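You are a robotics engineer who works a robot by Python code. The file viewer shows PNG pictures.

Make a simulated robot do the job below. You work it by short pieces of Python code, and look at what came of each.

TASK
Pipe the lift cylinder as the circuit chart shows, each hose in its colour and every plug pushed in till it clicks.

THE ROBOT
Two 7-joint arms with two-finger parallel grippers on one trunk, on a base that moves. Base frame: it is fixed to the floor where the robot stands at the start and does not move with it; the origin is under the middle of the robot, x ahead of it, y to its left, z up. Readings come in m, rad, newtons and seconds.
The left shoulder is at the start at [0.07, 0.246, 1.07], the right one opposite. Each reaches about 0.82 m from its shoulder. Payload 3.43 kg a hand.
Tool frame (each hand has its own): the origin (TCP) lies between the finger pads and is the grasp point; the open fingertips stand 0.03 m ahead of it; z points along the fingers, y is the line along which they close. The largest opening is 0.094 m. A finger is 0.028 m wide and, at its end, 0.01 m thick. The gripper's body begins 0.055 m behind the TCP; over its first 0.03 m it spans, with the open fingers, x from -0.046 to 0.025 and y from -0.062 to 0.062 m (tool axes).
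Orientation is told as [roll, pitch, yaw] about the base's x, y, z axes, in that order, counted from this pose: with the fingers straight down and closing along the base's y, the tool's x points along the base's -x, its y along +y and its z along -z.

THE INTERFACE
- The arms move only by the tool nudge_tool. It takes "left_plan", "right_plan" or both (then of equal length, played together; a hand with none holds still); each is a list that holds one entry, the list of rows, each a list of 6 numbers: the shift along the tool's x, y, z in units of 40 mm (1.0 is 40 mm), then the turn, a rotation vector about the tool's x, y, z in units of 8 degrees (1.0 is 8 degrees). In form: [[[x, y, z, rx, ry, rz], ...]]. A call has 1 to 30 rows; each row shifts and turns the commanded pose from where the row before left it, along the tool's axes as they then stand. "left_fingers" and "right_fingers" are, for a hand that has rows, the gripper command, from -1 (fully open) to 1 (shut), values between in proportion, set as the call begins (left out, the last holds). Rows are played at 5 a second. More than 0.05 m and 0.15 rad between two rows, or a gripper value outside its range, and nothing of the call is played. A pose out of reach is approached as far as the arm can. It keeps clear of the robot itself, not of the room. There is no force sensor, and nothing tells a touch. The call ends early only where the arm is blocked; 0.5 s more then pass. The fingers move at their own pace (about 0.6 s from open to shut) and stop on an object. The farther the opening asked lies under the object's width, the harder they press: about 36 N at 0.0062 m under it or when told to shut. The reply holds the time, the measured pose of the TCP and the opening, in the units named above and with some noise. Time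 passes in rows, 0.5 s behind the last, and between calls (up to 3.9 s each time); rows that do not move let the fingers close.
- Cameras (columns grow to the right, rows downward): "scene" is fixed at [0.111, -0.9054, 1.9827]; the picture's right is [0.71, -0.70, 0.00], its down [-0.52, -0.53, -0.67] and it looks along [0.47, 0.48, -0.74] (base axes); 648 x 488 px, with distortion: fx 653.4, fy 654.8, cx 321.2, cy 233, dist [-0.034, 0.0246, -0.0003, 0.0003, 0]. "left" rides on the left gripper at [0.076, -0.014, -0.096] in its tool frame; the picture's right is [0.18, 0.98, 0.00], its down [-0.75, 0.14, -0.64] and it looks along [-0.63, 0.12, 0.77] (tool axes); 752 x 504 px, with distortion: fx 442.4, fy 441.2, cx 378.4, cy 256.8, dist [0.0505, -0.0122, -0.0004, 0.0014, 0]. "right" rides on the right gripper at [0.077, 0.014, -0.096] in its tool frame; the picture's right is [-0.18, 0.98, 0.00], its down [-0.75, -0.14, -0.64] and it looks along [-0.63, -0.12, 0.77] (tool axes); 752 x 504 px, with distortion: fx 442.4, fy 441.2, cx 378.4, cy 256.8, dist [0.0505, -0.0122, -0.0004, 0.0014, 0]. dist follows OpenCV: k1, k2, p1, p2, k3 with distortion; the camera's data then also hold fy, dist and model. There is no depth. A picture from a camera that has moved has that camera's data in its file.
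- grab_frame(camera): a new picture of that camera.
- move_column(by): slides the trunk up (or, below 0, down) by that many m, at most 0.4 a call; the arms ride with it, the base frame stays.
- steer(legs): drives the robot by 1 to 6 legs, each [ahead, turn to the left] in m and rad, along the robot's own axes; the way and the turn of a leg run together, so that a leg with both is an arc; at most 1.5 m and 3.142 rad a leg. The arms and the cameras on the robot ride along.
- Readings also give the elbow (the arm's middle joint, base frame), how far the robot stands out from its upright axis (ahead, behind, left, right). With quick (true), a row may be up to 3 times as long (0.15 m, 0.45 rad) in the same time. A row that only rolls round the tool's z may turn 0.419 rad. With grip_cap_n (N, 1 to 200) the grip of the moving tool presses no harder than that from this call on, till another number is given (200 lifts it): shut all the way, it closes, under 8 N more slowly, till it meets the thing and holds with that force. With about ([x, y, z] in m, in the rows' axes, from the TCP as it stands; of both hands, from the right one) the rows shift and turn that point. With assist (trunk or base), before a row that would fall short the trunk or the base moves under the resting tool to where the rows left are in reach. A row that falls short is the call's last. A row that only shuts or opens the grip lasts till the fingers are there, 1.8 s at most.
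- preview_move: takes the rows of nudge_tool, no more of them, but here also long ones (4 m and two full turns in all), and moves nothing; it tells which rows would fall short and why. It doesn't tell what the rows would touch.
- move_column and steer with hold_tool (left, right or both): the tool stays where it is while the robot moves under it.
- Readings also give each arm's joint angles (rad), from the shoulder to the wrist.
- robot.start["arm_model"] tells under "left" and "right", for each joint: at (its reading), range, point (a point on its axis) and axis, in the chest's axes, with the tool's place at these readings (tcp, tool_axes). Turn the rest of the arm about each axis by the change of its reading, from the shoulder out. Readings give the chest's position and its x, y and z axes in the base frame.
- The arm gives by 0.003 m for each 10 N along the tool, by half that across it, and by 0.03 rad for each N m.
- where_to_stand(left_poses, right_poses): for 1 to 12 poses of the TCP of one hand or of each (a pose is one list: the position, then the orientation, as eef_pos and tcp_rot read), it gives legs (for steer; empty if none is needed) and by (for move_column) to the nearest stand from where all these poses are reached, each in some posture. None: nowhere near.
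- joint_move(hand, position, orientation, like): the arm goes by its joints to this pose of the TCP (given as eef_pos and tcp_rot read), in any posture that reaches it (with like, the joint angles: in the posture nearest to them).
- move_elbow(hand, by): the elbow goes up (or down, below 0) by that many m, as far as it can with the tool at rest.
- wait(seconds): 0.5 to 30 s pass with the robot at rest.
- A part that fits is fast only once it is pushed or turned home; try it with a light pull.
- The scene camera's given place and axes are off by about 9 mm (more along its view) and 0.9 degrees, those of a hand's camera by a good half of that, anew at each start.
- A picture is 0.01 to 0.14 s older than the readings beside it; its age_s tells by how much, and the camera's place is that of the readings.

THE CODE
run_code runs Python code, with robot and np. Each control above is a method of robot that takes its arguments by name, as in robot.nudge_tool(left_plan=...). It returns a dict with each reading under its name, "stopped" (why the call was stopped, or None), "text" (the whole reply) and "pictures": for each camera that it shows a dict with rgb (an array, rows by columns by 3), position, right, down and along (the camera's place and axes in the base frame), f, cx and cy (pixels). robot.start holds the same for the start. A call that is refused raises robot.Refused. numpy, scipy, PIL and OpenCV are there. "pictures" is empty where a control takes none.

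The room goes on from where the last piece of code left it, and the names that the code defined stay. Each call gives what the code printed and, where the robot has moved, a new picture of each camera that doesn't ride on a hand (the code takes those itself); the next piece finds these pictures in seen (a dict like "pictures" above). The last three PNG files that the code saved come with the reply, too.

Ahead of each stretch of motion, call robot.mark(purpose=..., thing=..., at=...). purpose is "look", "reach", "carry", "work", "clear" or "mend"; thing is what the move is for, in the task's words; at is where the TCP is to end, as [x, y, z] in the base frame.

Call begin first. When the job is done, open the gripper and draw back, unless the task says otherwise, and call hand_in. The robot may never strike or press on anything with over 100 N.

Request:
begin()

```text
The code runs in /workdir/runs/start0.
time: 0.0
left_eef_pos: [0.5436, 0.0822, 1.1922]
left_tcp_rot: [-0.001, 0.001, 0.0]
left_width: 0.0941
left_joint angles: [2.578, -0.058, 0.522, 0.88, 0.518, -2.152, 1.189]
left_elbow: [0.2471, 0.2173, 1.3043]
right_eef_pos: [0.3344, -0.2612, 1.1891]
right_tcp_rot: [0.002, 0.001, 0.0]
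right_width: 0.0939
right_joint angles: [2.96, 1.0, 0.955, 1.923, 0.255, -2.503, 1.84]
right_elbow: [0.1199, -0.478, 1.242]
trunk travel left (down, up): [-0.65, 0.19]
robot x, y, heading: [-0.0022, -0.0036, 0.002]
stands out: [0.6, 0.272, 0.309, 0.555]
chest position: [-0.0003, 0.0003, 1.0702]
chest axes: [[1.0, 0.0, -0.0001], [0.0, 1.0, 0.0001], [0.0001, -0.0001, 1.0]]
at 0 s; pictures: scene
```

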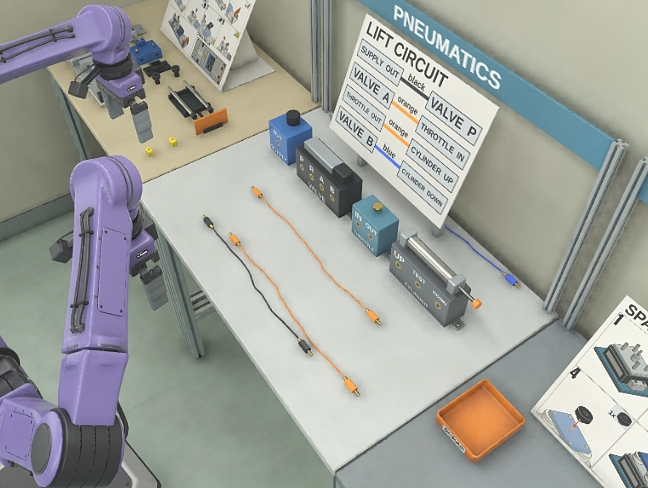

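```python
from PIL import Image
import cv2, json
print({k:v for k,v in robot.start.items() if k not in('pictures','text')})
P={}
for c in ['scene','left','right']:
    r=robot.grab_frame(camera=c)
    P[c]=r['pictures'][c]
    print(c,{k:v for k,v in P[c].items() if k!='rgb'})
Image.fromarray(P['scene']['rgb']).resize((648*3,488*3),Image.LANCZOS).save('s.png')
Image.fromarray(P['left']['rgb']).save('l.png')
Image.fromarray(P['right']['rgb']).save('r.png')
```

```text
{'stopped': None, 'time': 0.0, 'left_eef_pos': [0.5436, 0.0822, 1.1922], 'left_tcp_rot': [-0.001, 0.001, 0.0], 'left_width': 0.0941, 'left_joint angles': [2.578, -0.058, 0.522, 0.88, 0.518, -2.152, 1.189], 'left_elbow': [0.2471, 0.2173, 1.3043], 'right_eef_pos': [0.3344, -0.2612, 1.1891], 'right_tcp_rot': [0.002, 0.001, 0.0], 'right_width': 0.0939, 'right_joint angles': [2.96, 1.0, 0.955, 1.923, 0.255, -2.503, 1.84], 'right_elbow': [0.1199, -0.478, 1.242], 'trunk travel left (down, up)': [-0.65, 0.19], 'robot x, y, heading': [-0.0022, -0.0036, 0.002], 'stands out': [0.6, 0.272, 0.309, 0.555], 'chest position': [-0.0003, 0.0003, 1.0702], 'chest axes': [[1.0, 0.0, -0.0001], [0.0, 1.0, 0.0001], [0.0001, -0.0001, 1.0]], 'arm_model': {'left': {'at': [2.5782, -0.05777, 0.52238, 0.88, 0.51854, -2.15251, 1.18805], 'range': [[-1.15192, 2.96706], [-0.40143, 2.56563], [-2.56563, 2.56563], [0.03491, 2.51327], [-2.86234, 2.86234], [-2.86234, 2.86234], [-3.00197, 3.00197]], 'point': [[0.0699, 0.1772, 0.0001], [0.0699, 0.2464, 0.0], [0.1162, 0.2414, 0.0734], [0.2455, 0.215, 0.23], [0.3397, 0.178, 0.2759], [0.5427, 0.0824, 0.3128], [0.5427, 0.0824, 0.2578]], 'axis': [[0.0, -1.0, 0.0001], [-0.8455, 0.0001, 0.534], [-0.5331, 0.0576, -0.8441], [0.4486, 0.8652, -0.2243], [-0.8926, 0.4207, -0.1624], [-0.8036, -0.3231, 0.4999],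 [-0.0005, 0.0002, 1.0]], 'slides': [False, False, False, False, False, False, False], 'tcp': [0.5428, 0.0823, 0.1228], 'tool_axes': [[-1.0, 0.0003, -0.0005], [0.0003, 1.0, -0.0002], [0.0005, -0.0002, -1.0]]}, 'right': {'at': [2.96008, 1.00077, 0.95522, 1.9237, 0.25482, -2.5035, 1.83905], 'range': [[-1.15192, 2.96706], [-0.40143, 2.56563], [-2.56563, 2.56563], [0.03491, 2.51327], [-2.86234, 2.86234], [-2.86234, 2.86234], [-3.00197, 3.00197]], 'point': [[0.0699, -0.1769, 0.0001], [0.0699, -0.2461, 0.0001], [0.0783, -0.3193, 0.0462], [0.1186, -0.4768, 0.1708], [0.1943, -0.4203, 0.2292], [0.3343, -0.2601, 0.3095], [0.3343, -0.26, 0.2545]], 'axis': [[0.0, -1.0, 0.0001], [0.9836, 0.0, -0.1804], [0.0974, -0.8418, 0.531], [-0.7154, 0.3117, 0.6254], [0.6156, 0.7045, 0.3531], [0.8352, 0.2304, -0.4994], [0.0008, 0.0006, -1.0]], 'slides': [False, False, False, False, False, False, False], 'tcp': [0.3344, -0.26, 0.1195], 'tool_axes': [[-1.0, -0.0007, -0.0008], [-0.0007, 1.0, 0.0006], [0.0008, 0.0006, -1.0]]}}}
scene {'position': array([ 0.111 , -0.9054,  1.9827]), 'right': array([ 0.7145, -0.6996,  0.    ]), 'down': array([-0.5163, -0.5273, -0.6749]), 'along': array([ 0.4721,  0.4822, -0.7379]), 'f': 653.4, 'cx': 321.2, 'cy': 233.0, 'fy': 654.8, 'dist': array([-0.034 ,  0.0246, -0.0003,  0.0003,  0.    ]), 'model': 'radial', 'age_s': 0.029}
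left {'position': array([0.4667, 0.0685, 1.2883]), 'right': array([-1.828e-01,  9.832e-01,  6.000e-04]), 'down': array([0.7543, 0.1398, 0.6415]), 'along': array([ 0.6307,  0.1177, -0.767 ]), 'f': 442.4, 'cx': 378.4, 'cy': 256.8, 'fy': 441.2, 'dist': array([ 0.0505, -0.0122, -0.0004,  0.0014,  0.    ]), 'model': 'radial', 'age_s': 0.045}
right {'position': array([ 0.258 , -0.2473,  1.2866]), 'right': array([0.1831, 0.9831, 0.0014]), 'down': array([ 0.7526, -0.141 ,  0.6431]), 'along': array([ 0.6324, -0.1168, -0.7658]), 'f': 442.4, 'cx': 378.4, 'cy': 256.8, 'fy': 441.2, 'dist': array([ 0.0505, -0.0122, -0.0004,  0.0014,  0.    ]), 'model': 'radial', 'age_s': 0.053}
at 0 s; pictures: s.png, l.png, r.png
```

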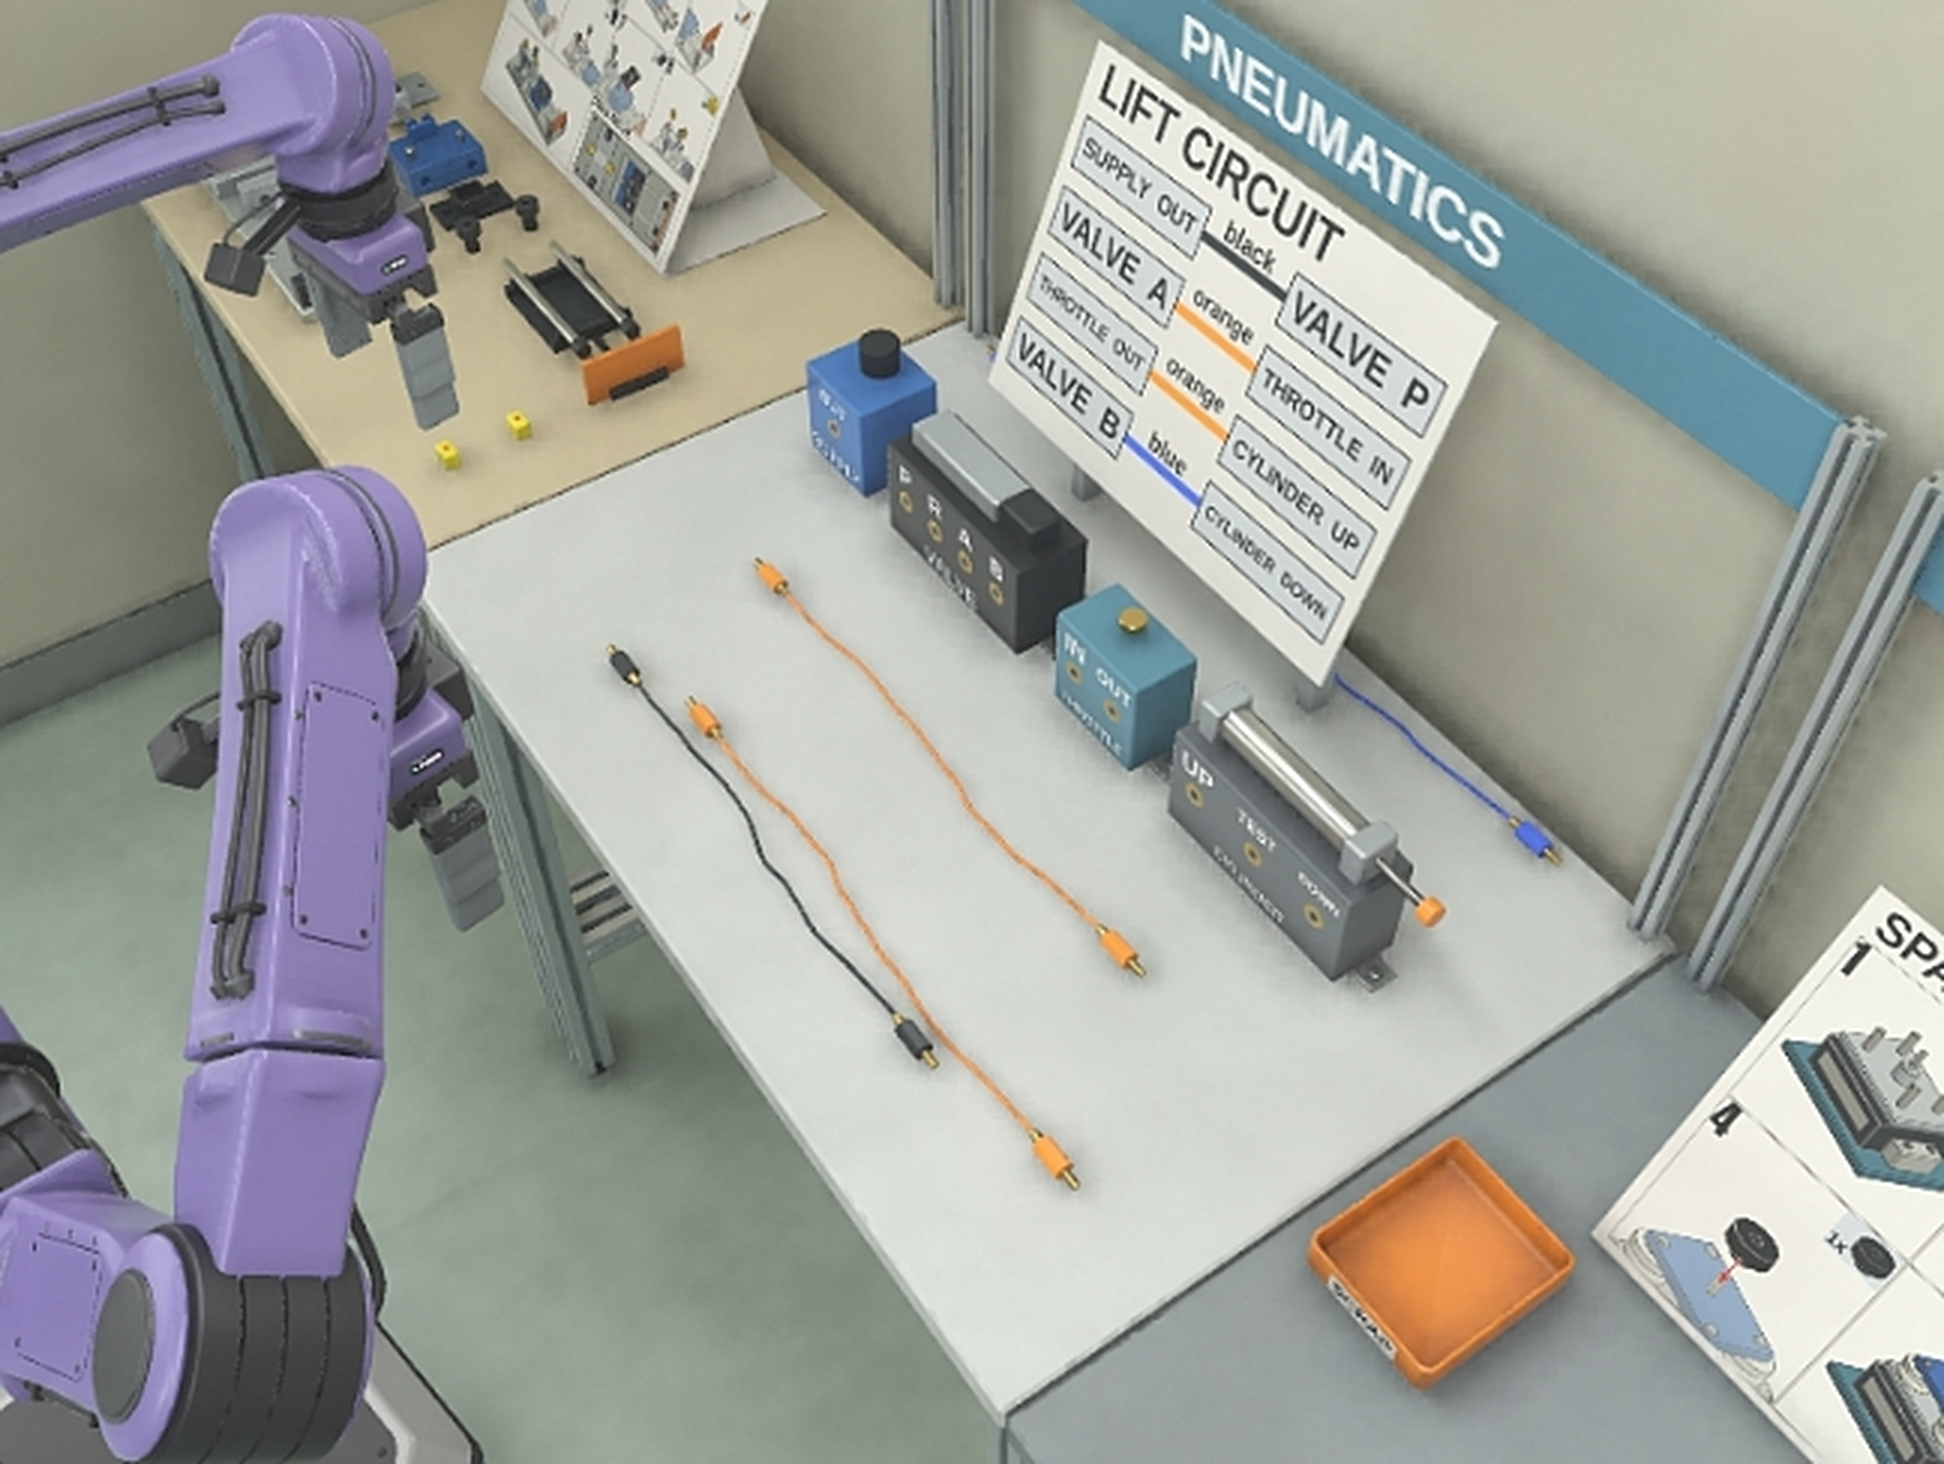

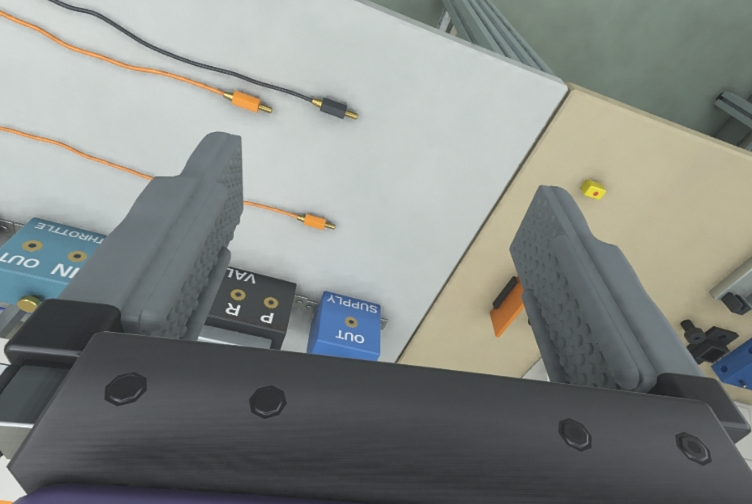

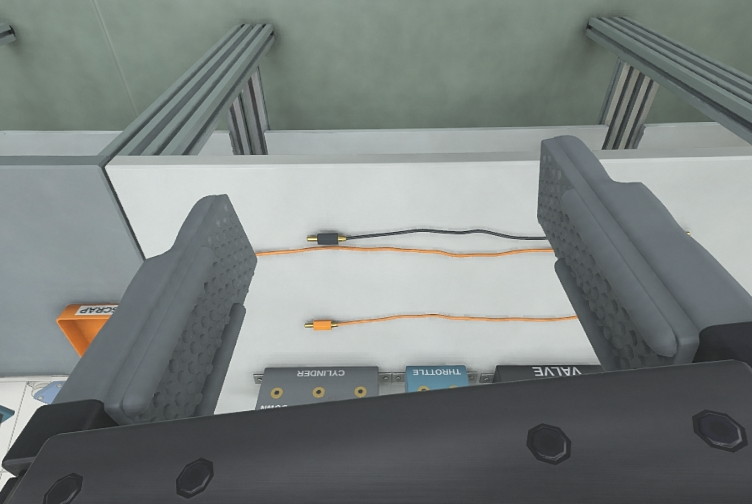

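```python
def crop(p,x0,y0,x1,y1,s,name,grid=10):
    im=p['rgb'] if isinstance(p,dict) else p
    c=cv2.resize(np.ascontiguousarray(im[y0:y1,x0:x1]),None,fx=s,fy=s,interpolation=cv2.INTER_CUBIC)
    if grid:
        for x in range((x0+grid-1)//grid*grid,x1,grid):
            X=int((x-x0+0.5)*s); cv2.line(c,(X,0),(X,8),(255,0,0),1)
            if (x//grid)%2==0: cv2.putText(c,str(x),(X-12,20),cv2.FONT_HERSHEY_SIMPLEX,0.4,(255,0,0),1)
        for y in range((y0+grid-1)//grid*grid,y1,grid):
            Y=int((y-y0+0.5)*s); cv2.line(c,(0,Y),(8,Y),(255,0,0),1)
            if (y//grid)%2==0: cv2.putText(c,str(y),(10,Y+4),cv2.FONT_HERSHEY_SIMPLEX,0.4,(255,0,0),1)
    if name: Image.fromarray(c).save(name)
    return c
def avg(cam,n=6):
    ps=[robot.grab_frame(camera=cam) for i in range(n)]
    p=dict(ps[-1]['pictures'][cam])
    p['rgb']=np.mean([q['pictures'][cam]['rgb'].astype(float) for q in ps],0).round().astype(np.uint8)
    for k in['position','right','down','along']:
        p[k]=np.mean([q['pictures'][cam][k] for q in ps],0)
    return p
S0=avg('scene');L0=avg('left');R0=avg('right')
crop(S0,250,90,420,270,8,'a.png');crop(S0,370,190,560,350,8,'b.png');crop(S0,190,170,400,410,6,'c.png')
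print(robot.grab_frame(camera='left').keys())
```

```text
dict_keys(['stopped', 'text', 'taken', 'pictures'])
at 0 s; pictures: a.png, b.png, c.png
```

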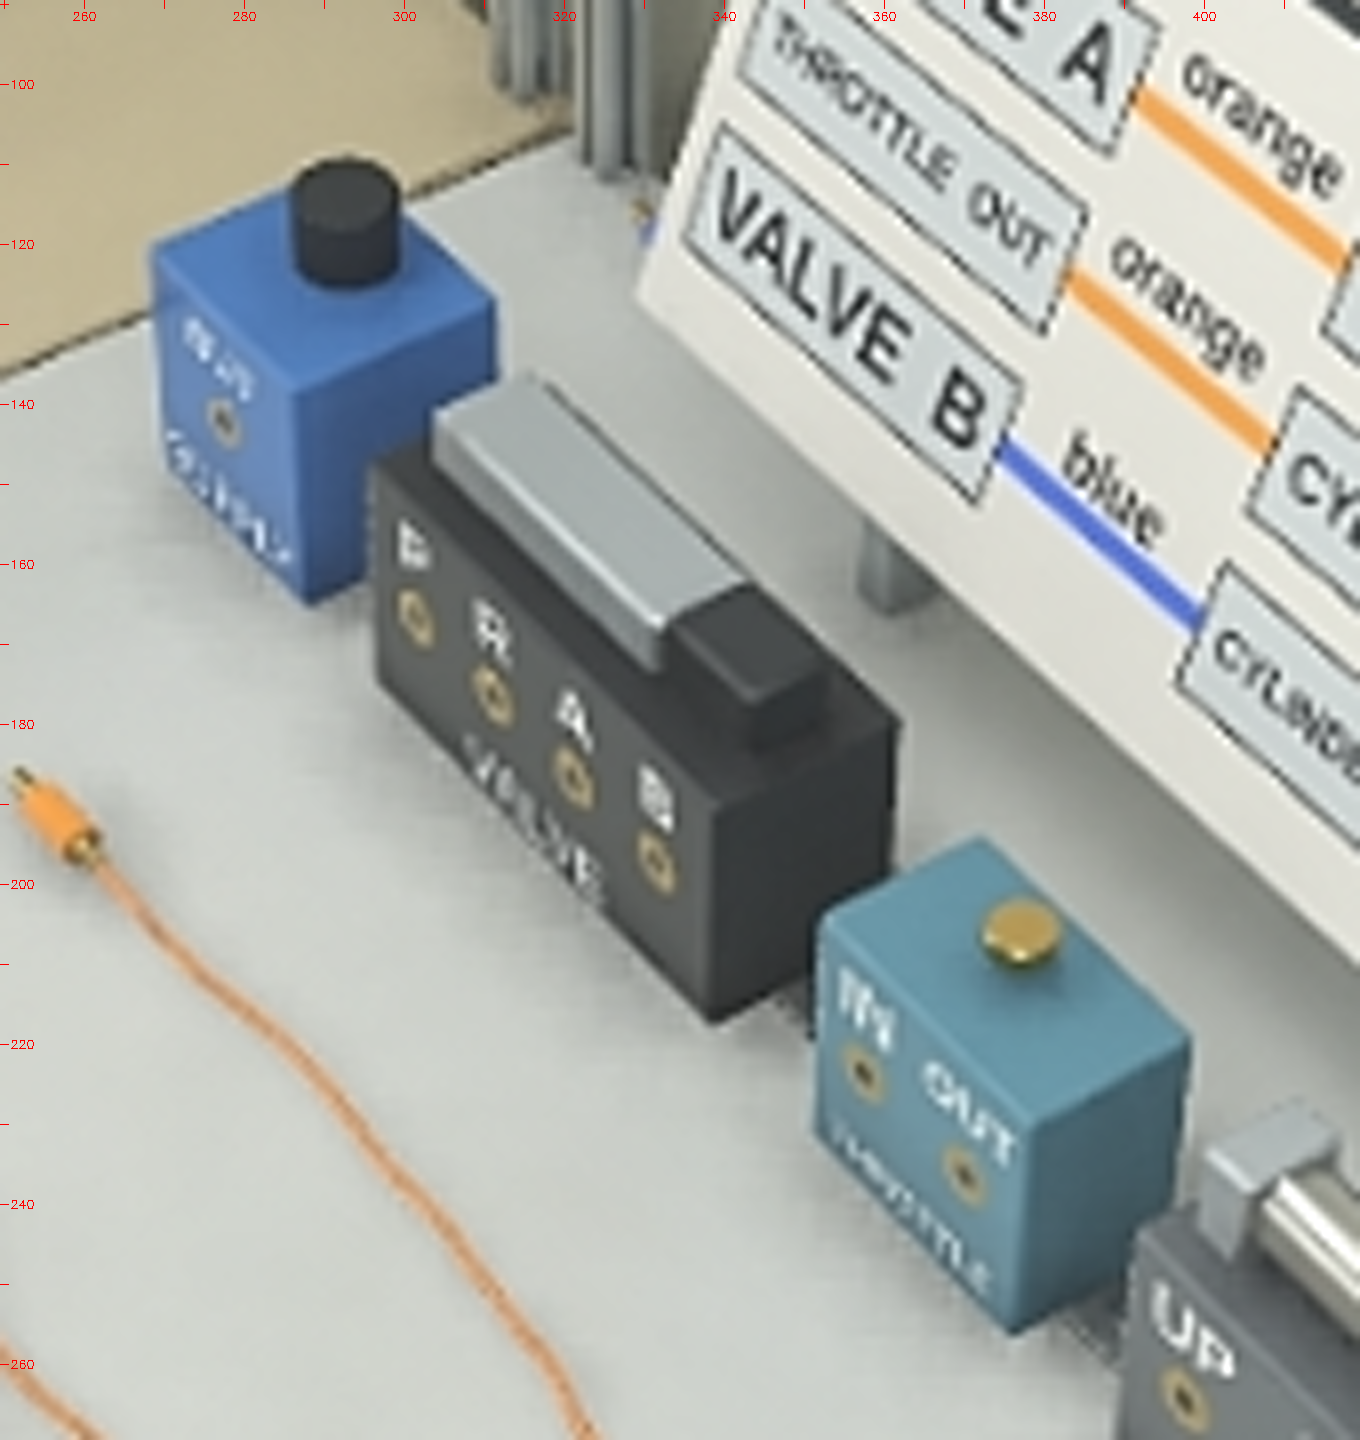

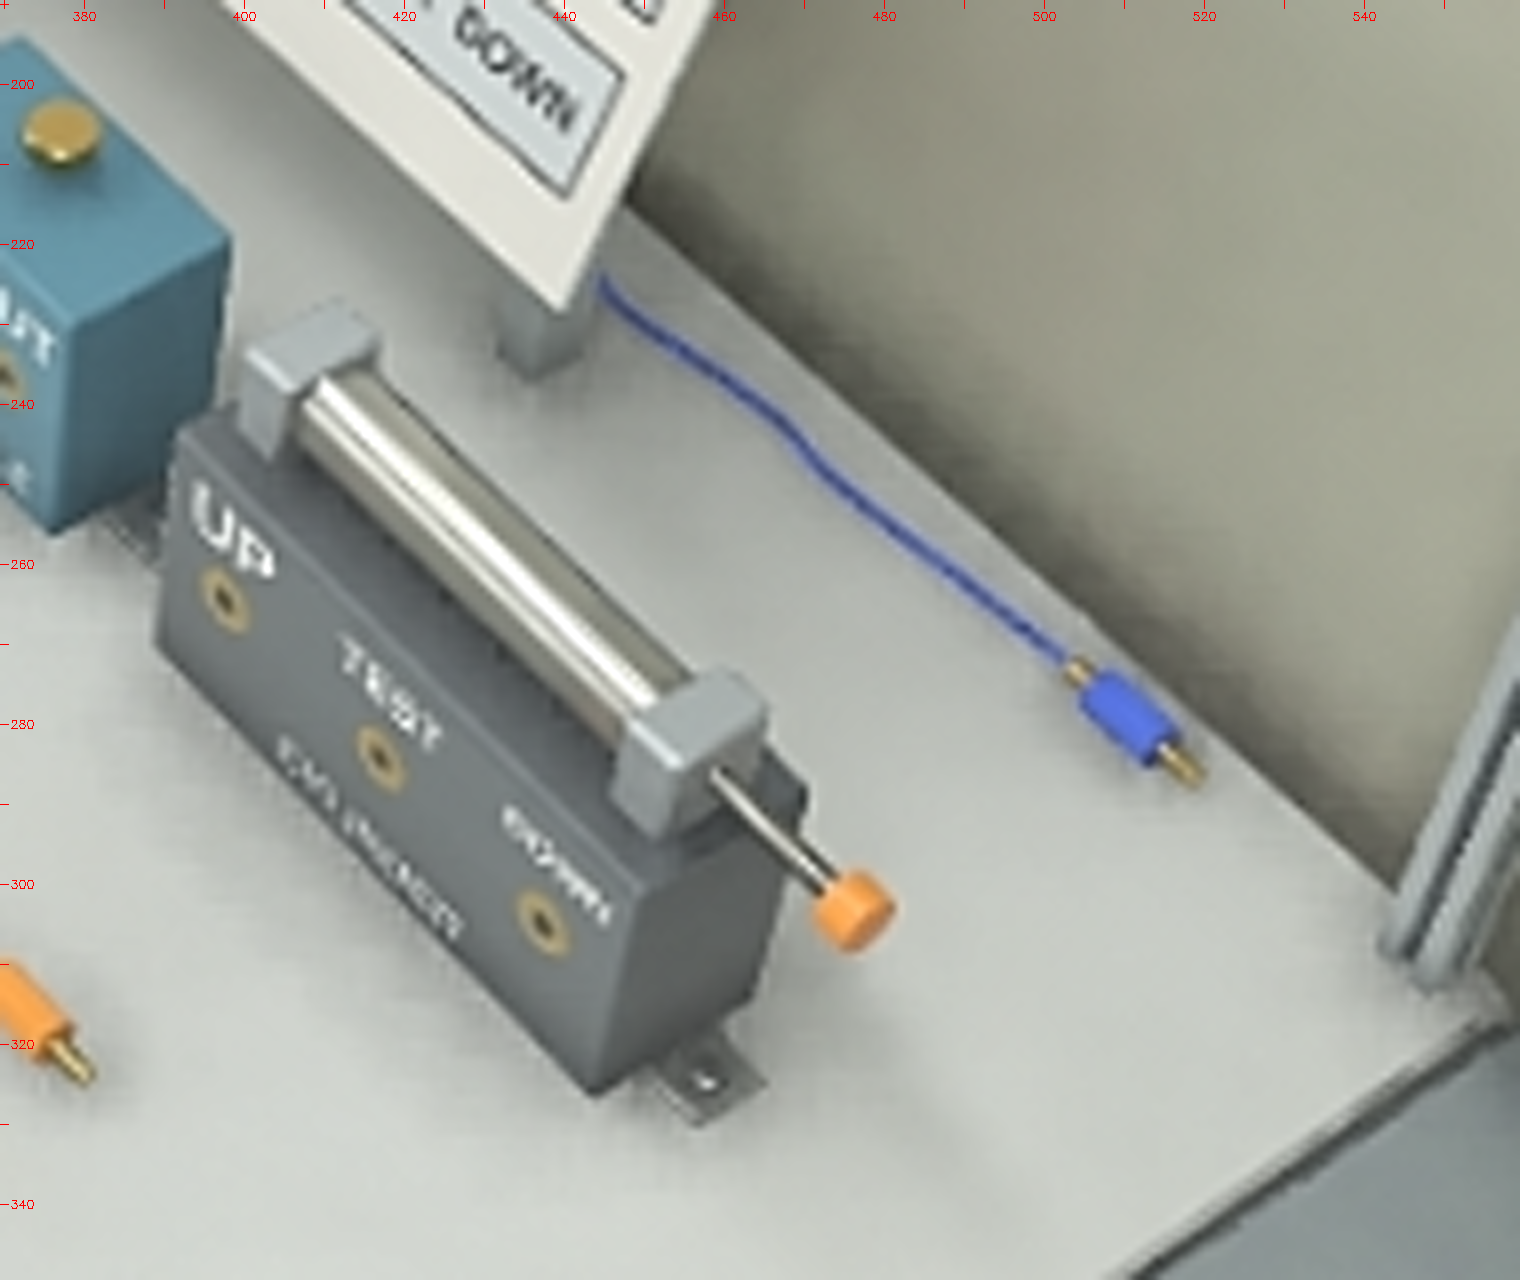

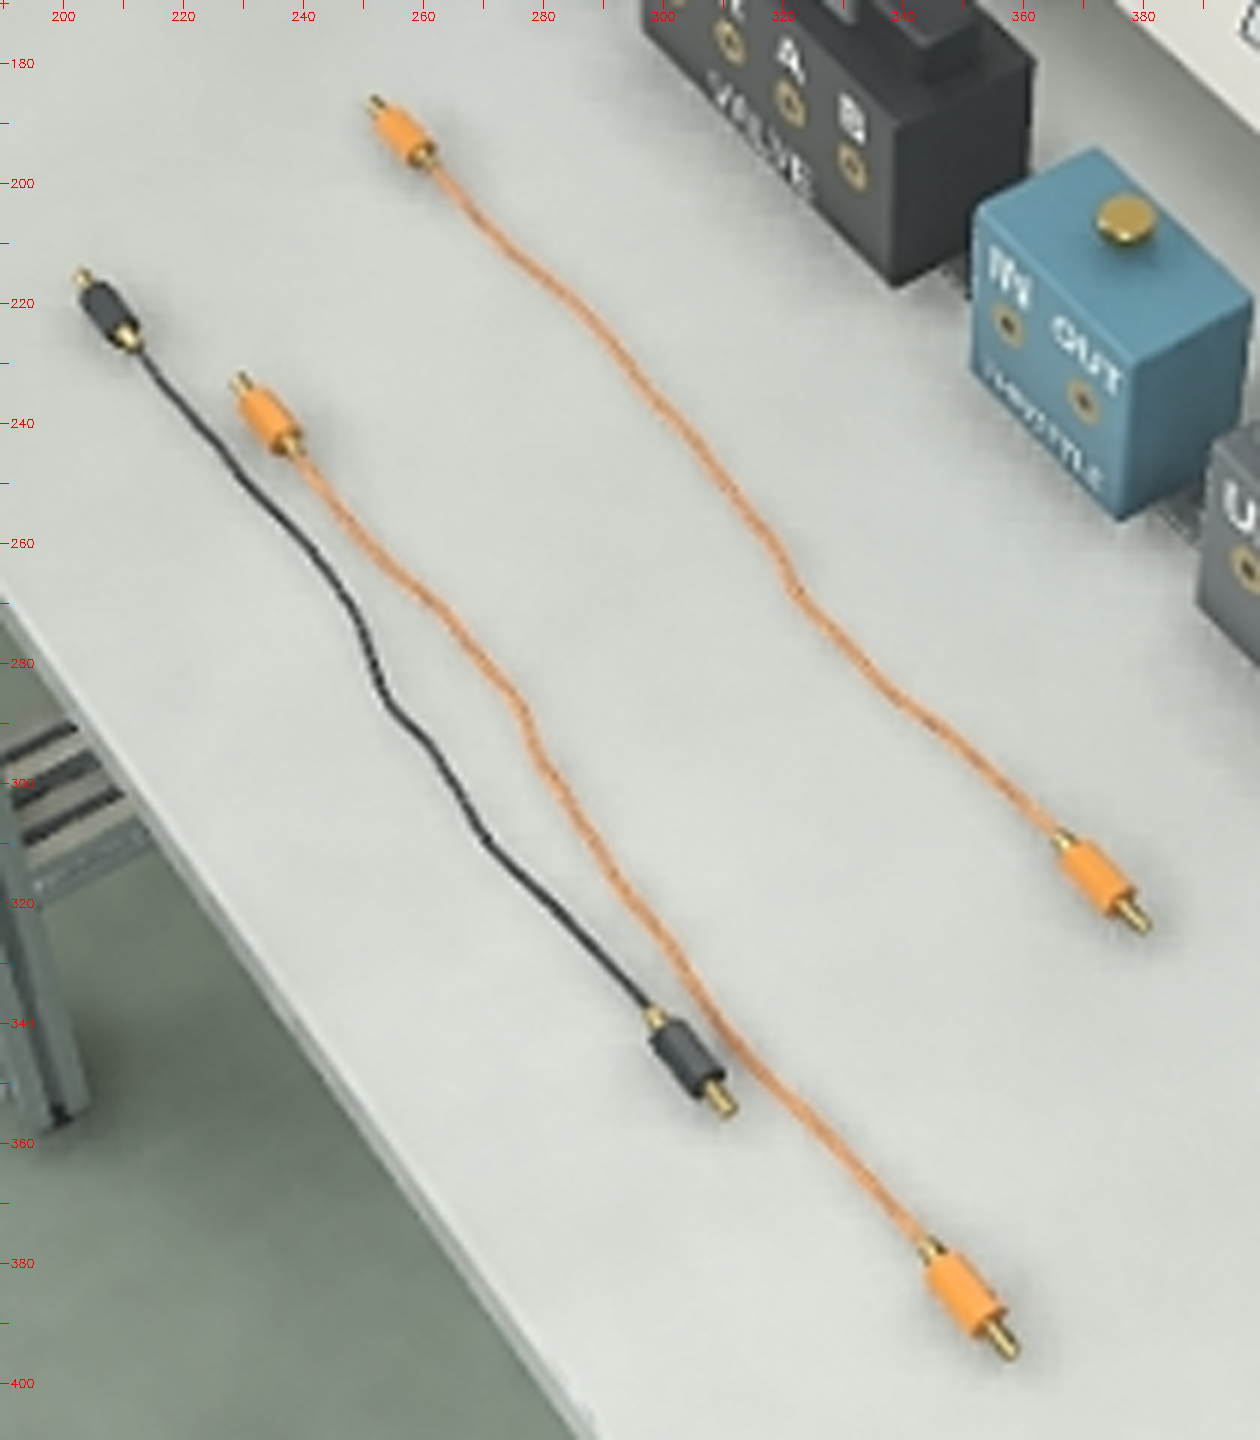

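```python
crop(L0,200,70,400,380,4,'a.png');crop(L0,0,200,130,320,8,'b.png');crop(R0,240,210,500,420,6,'c.png')
```

```text
at 0 s; pictures: a.png, b.png, c.png
```

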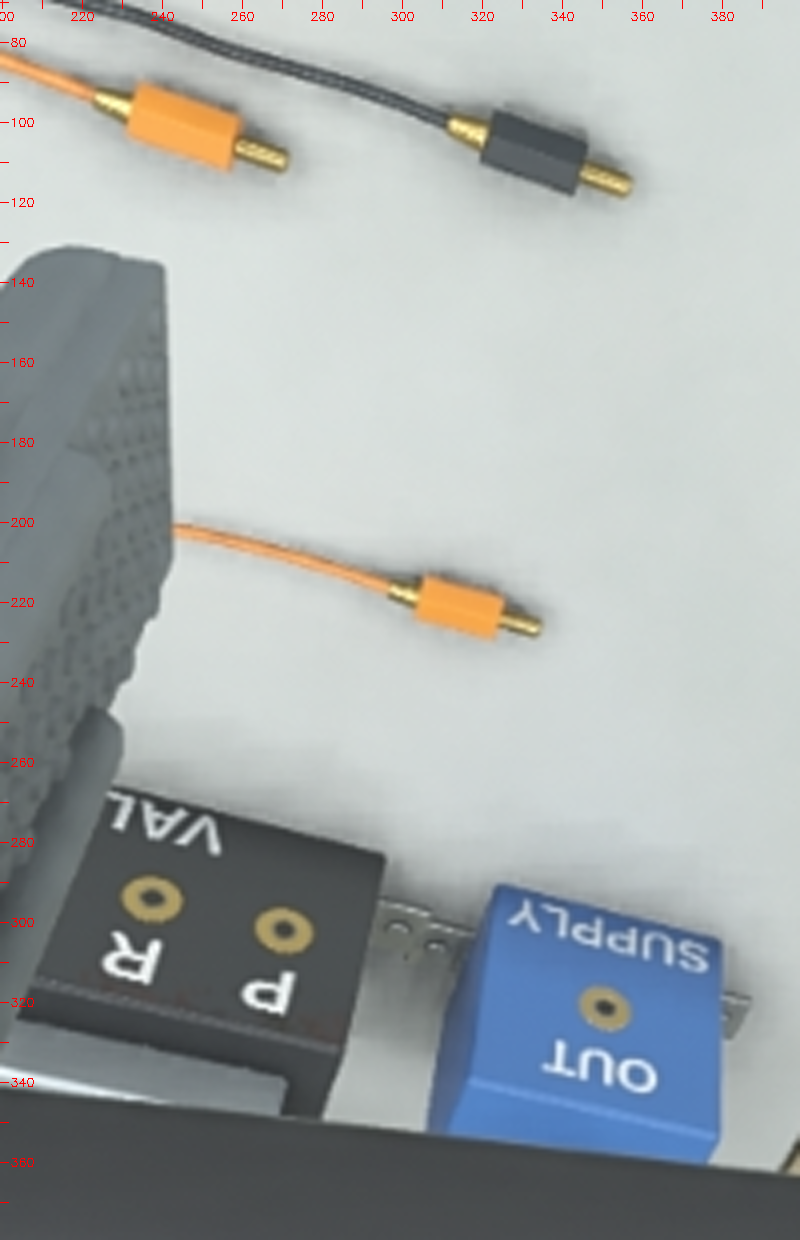

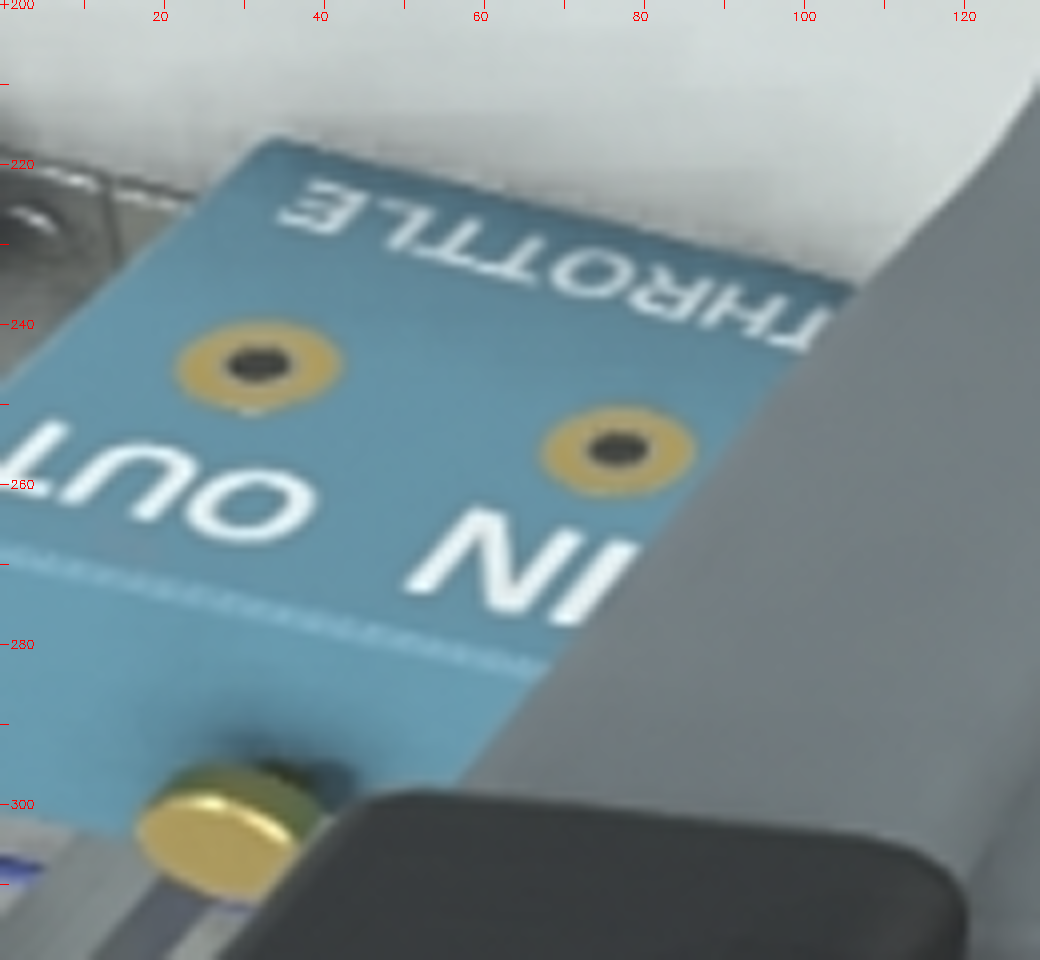

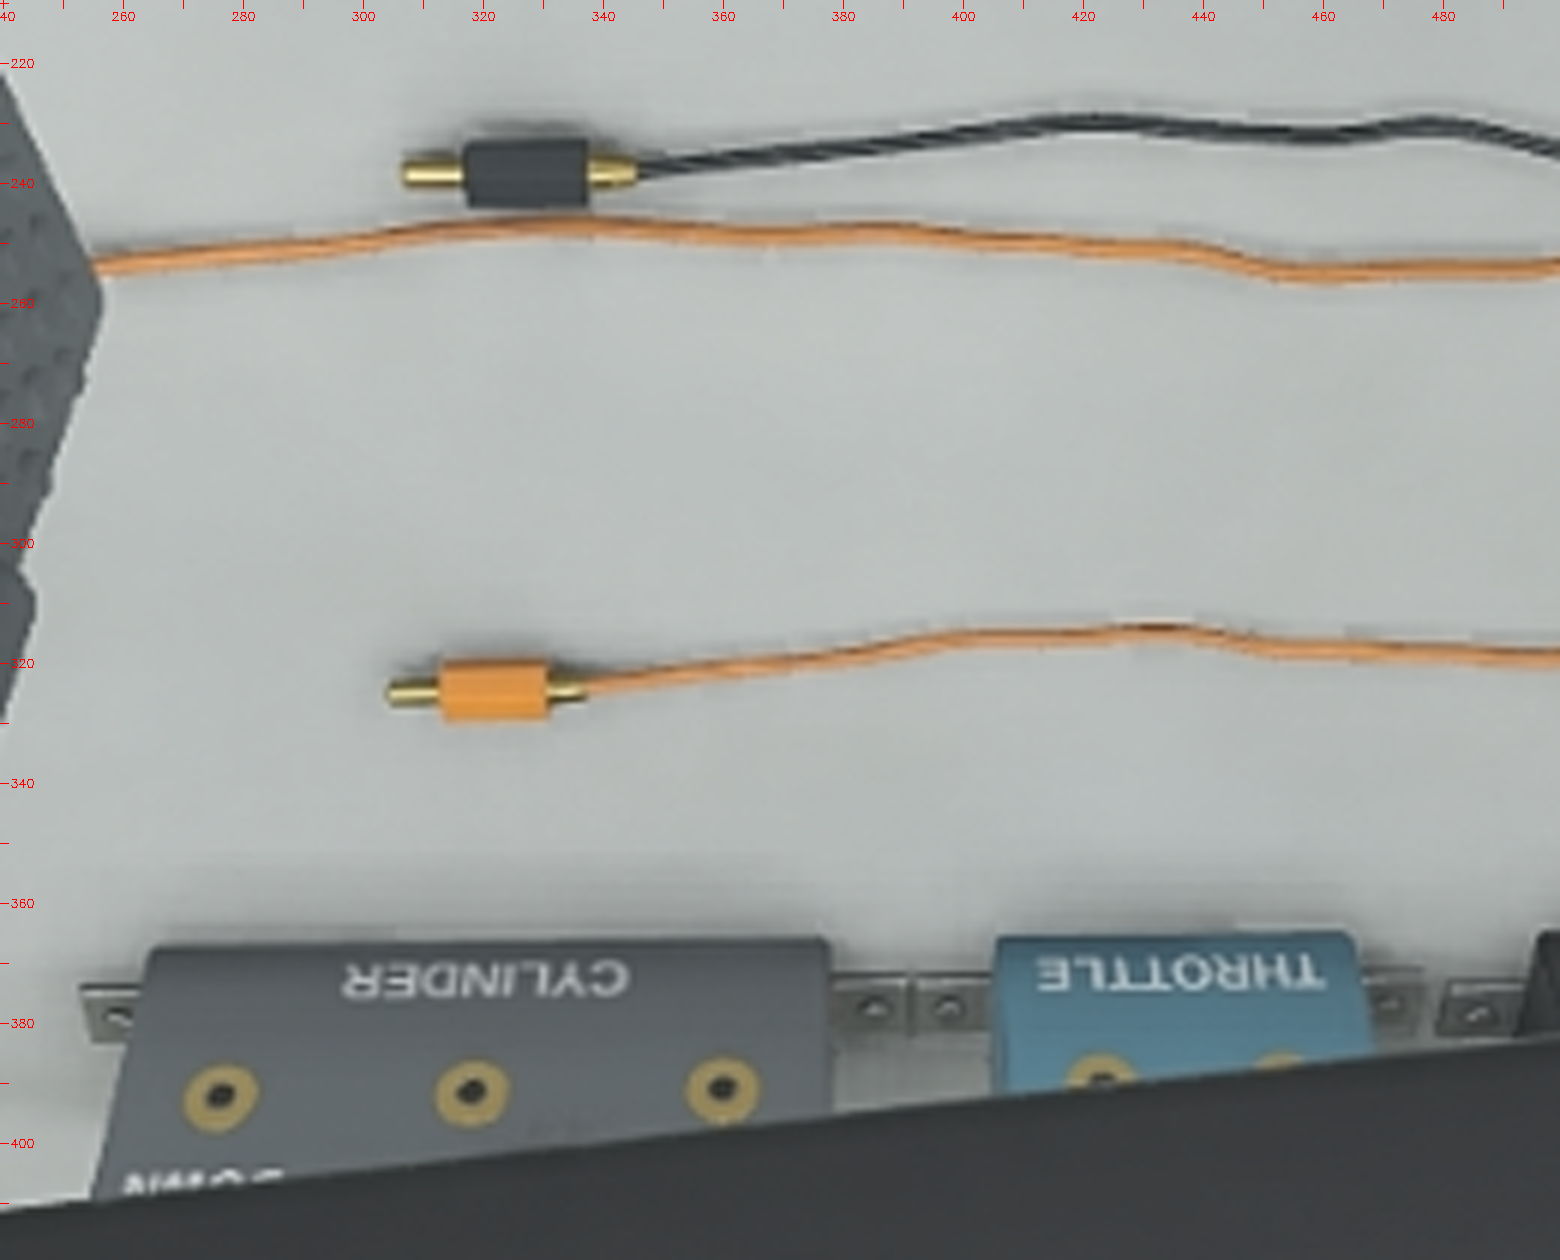

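```python
np.set_printoptions(precision=4,suppress=True,linewidth=150)
from scipy.spatial.transform import Rotation as Rot
from scipy.optimize import least_squares
def Kmat(p): return np.array([[p['f'],0,p['cx']],[0,p['fy'],p['cy']],[0,0,1.]])
def camR(p):
    M=np.c_[p['right'],p['down'],p['along']];u,s,vt=np.linalg.svd(M);return u@vt
def ray(p,uv):
    n=cv2.undistortPoints(np.array([[uv]],float),Kmat(p),np.array(p['dist'],float))[0,0]
    d=camR(p)@np.r_[n,1];return np.array(p['position'],float),d/np.linalg.norm(d)
def proj(p,X):
    X=np.atleast_2d(X);Xc=(X-p['position'])@camR(p)
    uv=cv2.projectPoints(Xc.astype(float),np.zeros(3),np.zeros(3),Kmat(p),np.array(p['dist'],float))[0][:,0]
    return uv[0] if len(uv)==1 else uv
def onz(p,uv,z):
    o,d=ray(p,uv);return o+d*(z-o[2])/d[2]
def tri(*obs):
    A=np.zeros((3,3));b=np.zeros(3);rs=[ray(p,uv) for p,uv in obs]
    for o,d in rs:
        M=np.eye(3)-np.outer(d,d);A+=M;b+=M@o
    X=np.linalg.solve(A,b)
    return X,[round(float(np.linalg.norm(np.cross(X-o,d))),4) for o,d in rs]
def c2(x0,y0,s): return lambda X,Y:(x0+(X+0.5)/s-0.5,y0+(Y+0.5)/s-0.5)
sa=c2(250,90,8);sb=c2(370,190,8);sc=c2(190,170,6);la=c2(200,70,4);lb=c2(0,200,8);rc=c2(240,210,6)
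OBS={'SUP':{'S':sa(224,419),'L':la(604,1007)},
'P':{'S':sa(415,614),'L':la(284,929)},
'R':{'S':sa(493,693),'L':la(152,898)},
'A':{'S':sa(573,775)},'B':{'S':sa(656,859)},
'IN':{'S':sa(862,1070),'L':lb(618,449)},
'OUT':{'S':sa(964,1173),'L':lb(258,364),'R':rc(1102,1083)},
'UP':{'S':sb(224,597),'R':rc(723,1088)},
'TEST':{'S':sb(380,757),'R':rc(472,1091)},
'DOWN':{'S':sb(543,922),'R':rc(220,1096)},
'kL':{'S':sc(105,311),'L':la(534,153)},
'kR':{'S':sc(686,1058),'R':rc(526,174)},
'o1L':{'S':sc(402,135),'L':la(460,607)},
'o1R':{'S':sc(1097,878),'R':rc(495,691)},
'o2L':{'S':sc(270,417),'L':la(184,127)},
'supBR':{'S':sa(308,605),'L':la(498,884)},
'thrBR':{'S':sa(1012,1335),'L':lb(268,138),'R':rc(997,937)},
'cylBR':{'S':sb(595,1098),'R':rc(152,948)},
'cylBL':{'S':sb(155,645),'R':rc(829,939)},
'valBL':{'S':sa(377,685),'L':la(385,855)},
'knob':{'S':sa(1021,930),'L':lb(225,848)},
}
C={'S':S0,'L':L0,'R':R0}
for k,o in OBS.items():
    if len(o)>1: print(k,*tri(*[(C[c],uv) for c,uv in o.items()]))
```

```text
SUP [0.9506 0.1203 0.8725] [0.0133, 0.0133]
P [0.9286 0.0069 0.8744] [0.0129, 0.0129]
R [ 0.9206 -0.0366  0.8751] [0.0127, 0.0127]
IN [ 0.8863 -0.2255  0.8757] [0.0119, 0.0119]
OUT [ 0.8781 -0.2794  0.8782] [0.0121, 0.0143, 0.011]
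UP [ 0.8532 -0.382   0.8956] [0.0075, 0.0075]
TEST [ 0.8409 -0.4462  0.8963] [0.0072, 0.0072]
DOWN [ 0.8286 -0.51    0.8977] [0.0072, 0.0072]
kL [0.6573 0.0541 0.845 ] [0.011, 0.011]
kR [ 0.584  -0.3685  0.8538] [0.0078, 0.0078]
o1L [0.811  0.05   0.8367] [0.0123, 0.0123]
o1R [ 0.7376 -0.4165  0.8543] [0.0074, 0.0074]
o2L [ 0.6693 -0.0341  0.8417] [0.0115, 0.0115]
supBR [0.9438 0.0764 0.8245] [0.013, 0.013]
thrBR [ 0.8752 -0.3039  0.8305] [0.0122, 0.0148, 0.0117]
cylBR [ 0.8255 -0.5372  0.8506] [0.0072, 0.0072]
cylBL [ 0.8603 -0.3557  0.847 ] [0.0069, 0.0069]
valBL [0.9354 0.0338 0.8239] [0.0118, 0.0118]
knob [ 0.9176 -0.2558  0.9334] [0.0109, 0.0109]
at 0 s; pictures: none, as the robot has not moved
```

```python
def adj(p,d):
    q=dict(p);R=camR(p);q['position']=p['position']+R@d[:3];R2=R@Rot.from_rotvec(d[3:]).as_matrix()
    q['right'],q['down'],q['along']=R2.T;return q
names=[k for k in OBS if len(OBS[k])>1]
X0=np.array([tri(*[(C[c],uv) for c,uv in OBS[k].items()])[0] for k in names])
ports=['SUP','P','R','IN','OUT','UP','TEST','DOWN'];plugs=['kL','kR','o1L','o1R','o2L'];bases=['supBR','thrBR','cylBR','cylBL','valBL']
def res(v):
    D={c:v[6*i:6*i+6] for i,c in enumerate('SLR')};zt,zp=v[18:20];X=v[20:].reshape(-1,3);r=[]
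    Q={c:adj(C[c],D[c]) for c in 'SLR'}
    for k,x in zip(names,X):
        for c,uv in OBS[k].items(): r+=list((proj(Q[c],x)-uv)/(0.4 if k in ports else 0.8))
        if k in ports:r.append((x[2]-zp)/0.0005)
        if k in plugs:r.append((x[2]-zt-0.008)/0.001)
        if k in bases:r.append((x[2]-zt)/0.001)
    r+=list(D['S']/np.array([.005,.005,.009,.009,.009,.009]))
    for c in'LR':r+=list(D[c]/np.array([.003,.003,.004,.005,.005,.005]))
    return np.array(r)
s=least_squares(res,np.r_[np.zeros(18),0.83,0.88,X0.ravel()],x_scale=0.01)
print(s.cost,s.x[:18].reshape(3,6),s.x[18:20]); cov=np.linalg.inv(s.jac.T@s.jac);print(np.sqrt(np.diag(cov))[18:26])
for k,x in zip(names,s.x[20:].reshape(-1,3)):print(k,x)
DS,DL,DR=s.x[:18].reshape(3,6);zt,zp=s.x[18:20]
S=adj(S0,DS)
for n,uv,z in[('A',OBS['A']['S'],zp),('B',OBS['B']['S'],zp),('o2R',sc(966,1295),zt+.008),('bR',sb(1130,718),zt+.008),('bRtip',sb(1200,778),zt+.008),('bRtail',sb(1068,662),zt+.008),('bLtip',sa(638,207),zt+.008),('bhose',sb(600,280),zt+.003),('legR',sb(530,380),zt),('legRb',sb(583,353),zt),('legL',sa(885,615),zt),('wall1',sb(630,205),zt),('wall2',sb(1395,890),zt),('post',sb(1385,955),zt),('post2',sb(1435,990),zt),('cornerRB',(557,317),zt),('cornerRF',(334,472),zt),('cornerLF',(139,185),zt),('postL',sa(605,183),zt),('cylBack',sb(752,1000),zt)]:
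    print(n,onz(S,uv,z))
```

```text
10.559647446324803 [[-0.0007  0.0014 -0.0068 -0.0113 -0.0029 -0.0012]
 [-0.0027  0.0026 -0.004  -0.0045 -0.0052 -0.0005]
 [ 0.0029 -0.0029  0.004   0.0092  0.008  -0.0006]] [0.8256 0.8755]
[0.0052 0.0048 0.0061 0.0038 0.0049 0.0058 0.0033 0.0049]
SUP [0.9382 0.1107 0.8755]
P [ 0.9189 -0.001   0.8755]
R [ 0.9117 -0.0443  0.8755]
IN [ 0.879  -0.233   0.8755]
OUT [ 0.8712 -0.2802  0.8753]
UP [ 0.8543 -0.3784  0.8755]
TEST [ 0.843  -0.4436  0.8755]
DOWN [ 0.832  -0.5085  0.8756]
kL [0.6546 0.0499 0.8335]
kR [ 0.5822 -0.3659  0.8333]
o1L [0.805  0.0433 0.8335]
o1R [ 0.738  -0.4139  0.8334]
o2L [ 0.665  -0.0405  0.8335]
supBR [0.9341 0.0679 0.8256]
thrBR [ 0.8697 -0.3052  0.8259]
cylBR [ 0.8302 -0.5364  0.8258]
cylBL [ 0.862  -0.3516  0.8256]
valBL [0.9263 0.0258 0.8255]
knob [ 0.9096 -0.2627  0.9346]
A [ 0.9044 -0.0872  0.8755]
B [ 0.8971 -0.1304  0.8755]
o2R [ 0.5866 -0.4963  0.8336]
bR [ 1.0308 -0.5638  0.8336]
bRtip [ 1.0273 -0.5895  0.8336]
bRtail [ 1.0349 -0.54    0.8336]
bLtip [1.1509 0.1331 0.8336]
bhose [ 1.0592 -0.3539  0.8286]
legR [ 1.0151 -0.3632  0.8256]
legRb [ 1.0348 -0.3674  0.8256]
legL [ 1.0658 -0.068   0.8256]
wall1 [ 1.0927 -0.3394  0.8256]
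wall2 [ 1.0398 -0.6468  0.8256]
post [ 1.0193 -0.6569  0.8256]
post2 [ 1.0191 -0.6728  0.8256]
cornerRB [ 1.0233 -0.6903  0.8256]
cornerRF [ 0.4437 -0.5935  0.8256]
cornerLF [0.6105 0.2796 0.8256]
postL [1.1593 0.1583 0.8256]
cylBack [ 0.8848 -0.5456  0.8256]
at 0 s; pictures: none, as the robot has not moved
```

```python
S1=avg('scene',12)
def enh(im,lo,hi): return np.clip((im.astype(float)-lo)/(hi-lo)*255,0,255).astype(np.uint8)
crop(enh(S1['rgb'],20,200),200,0,400,140,7,'a.png');crop(enh(S1['rgb'],20,200),420,100,648,380,5,'b.png');crop(S1,0,180,260,488,4,'c.png')
```

```text
at 0 s; pictures: a.png, b.png, c.png
```

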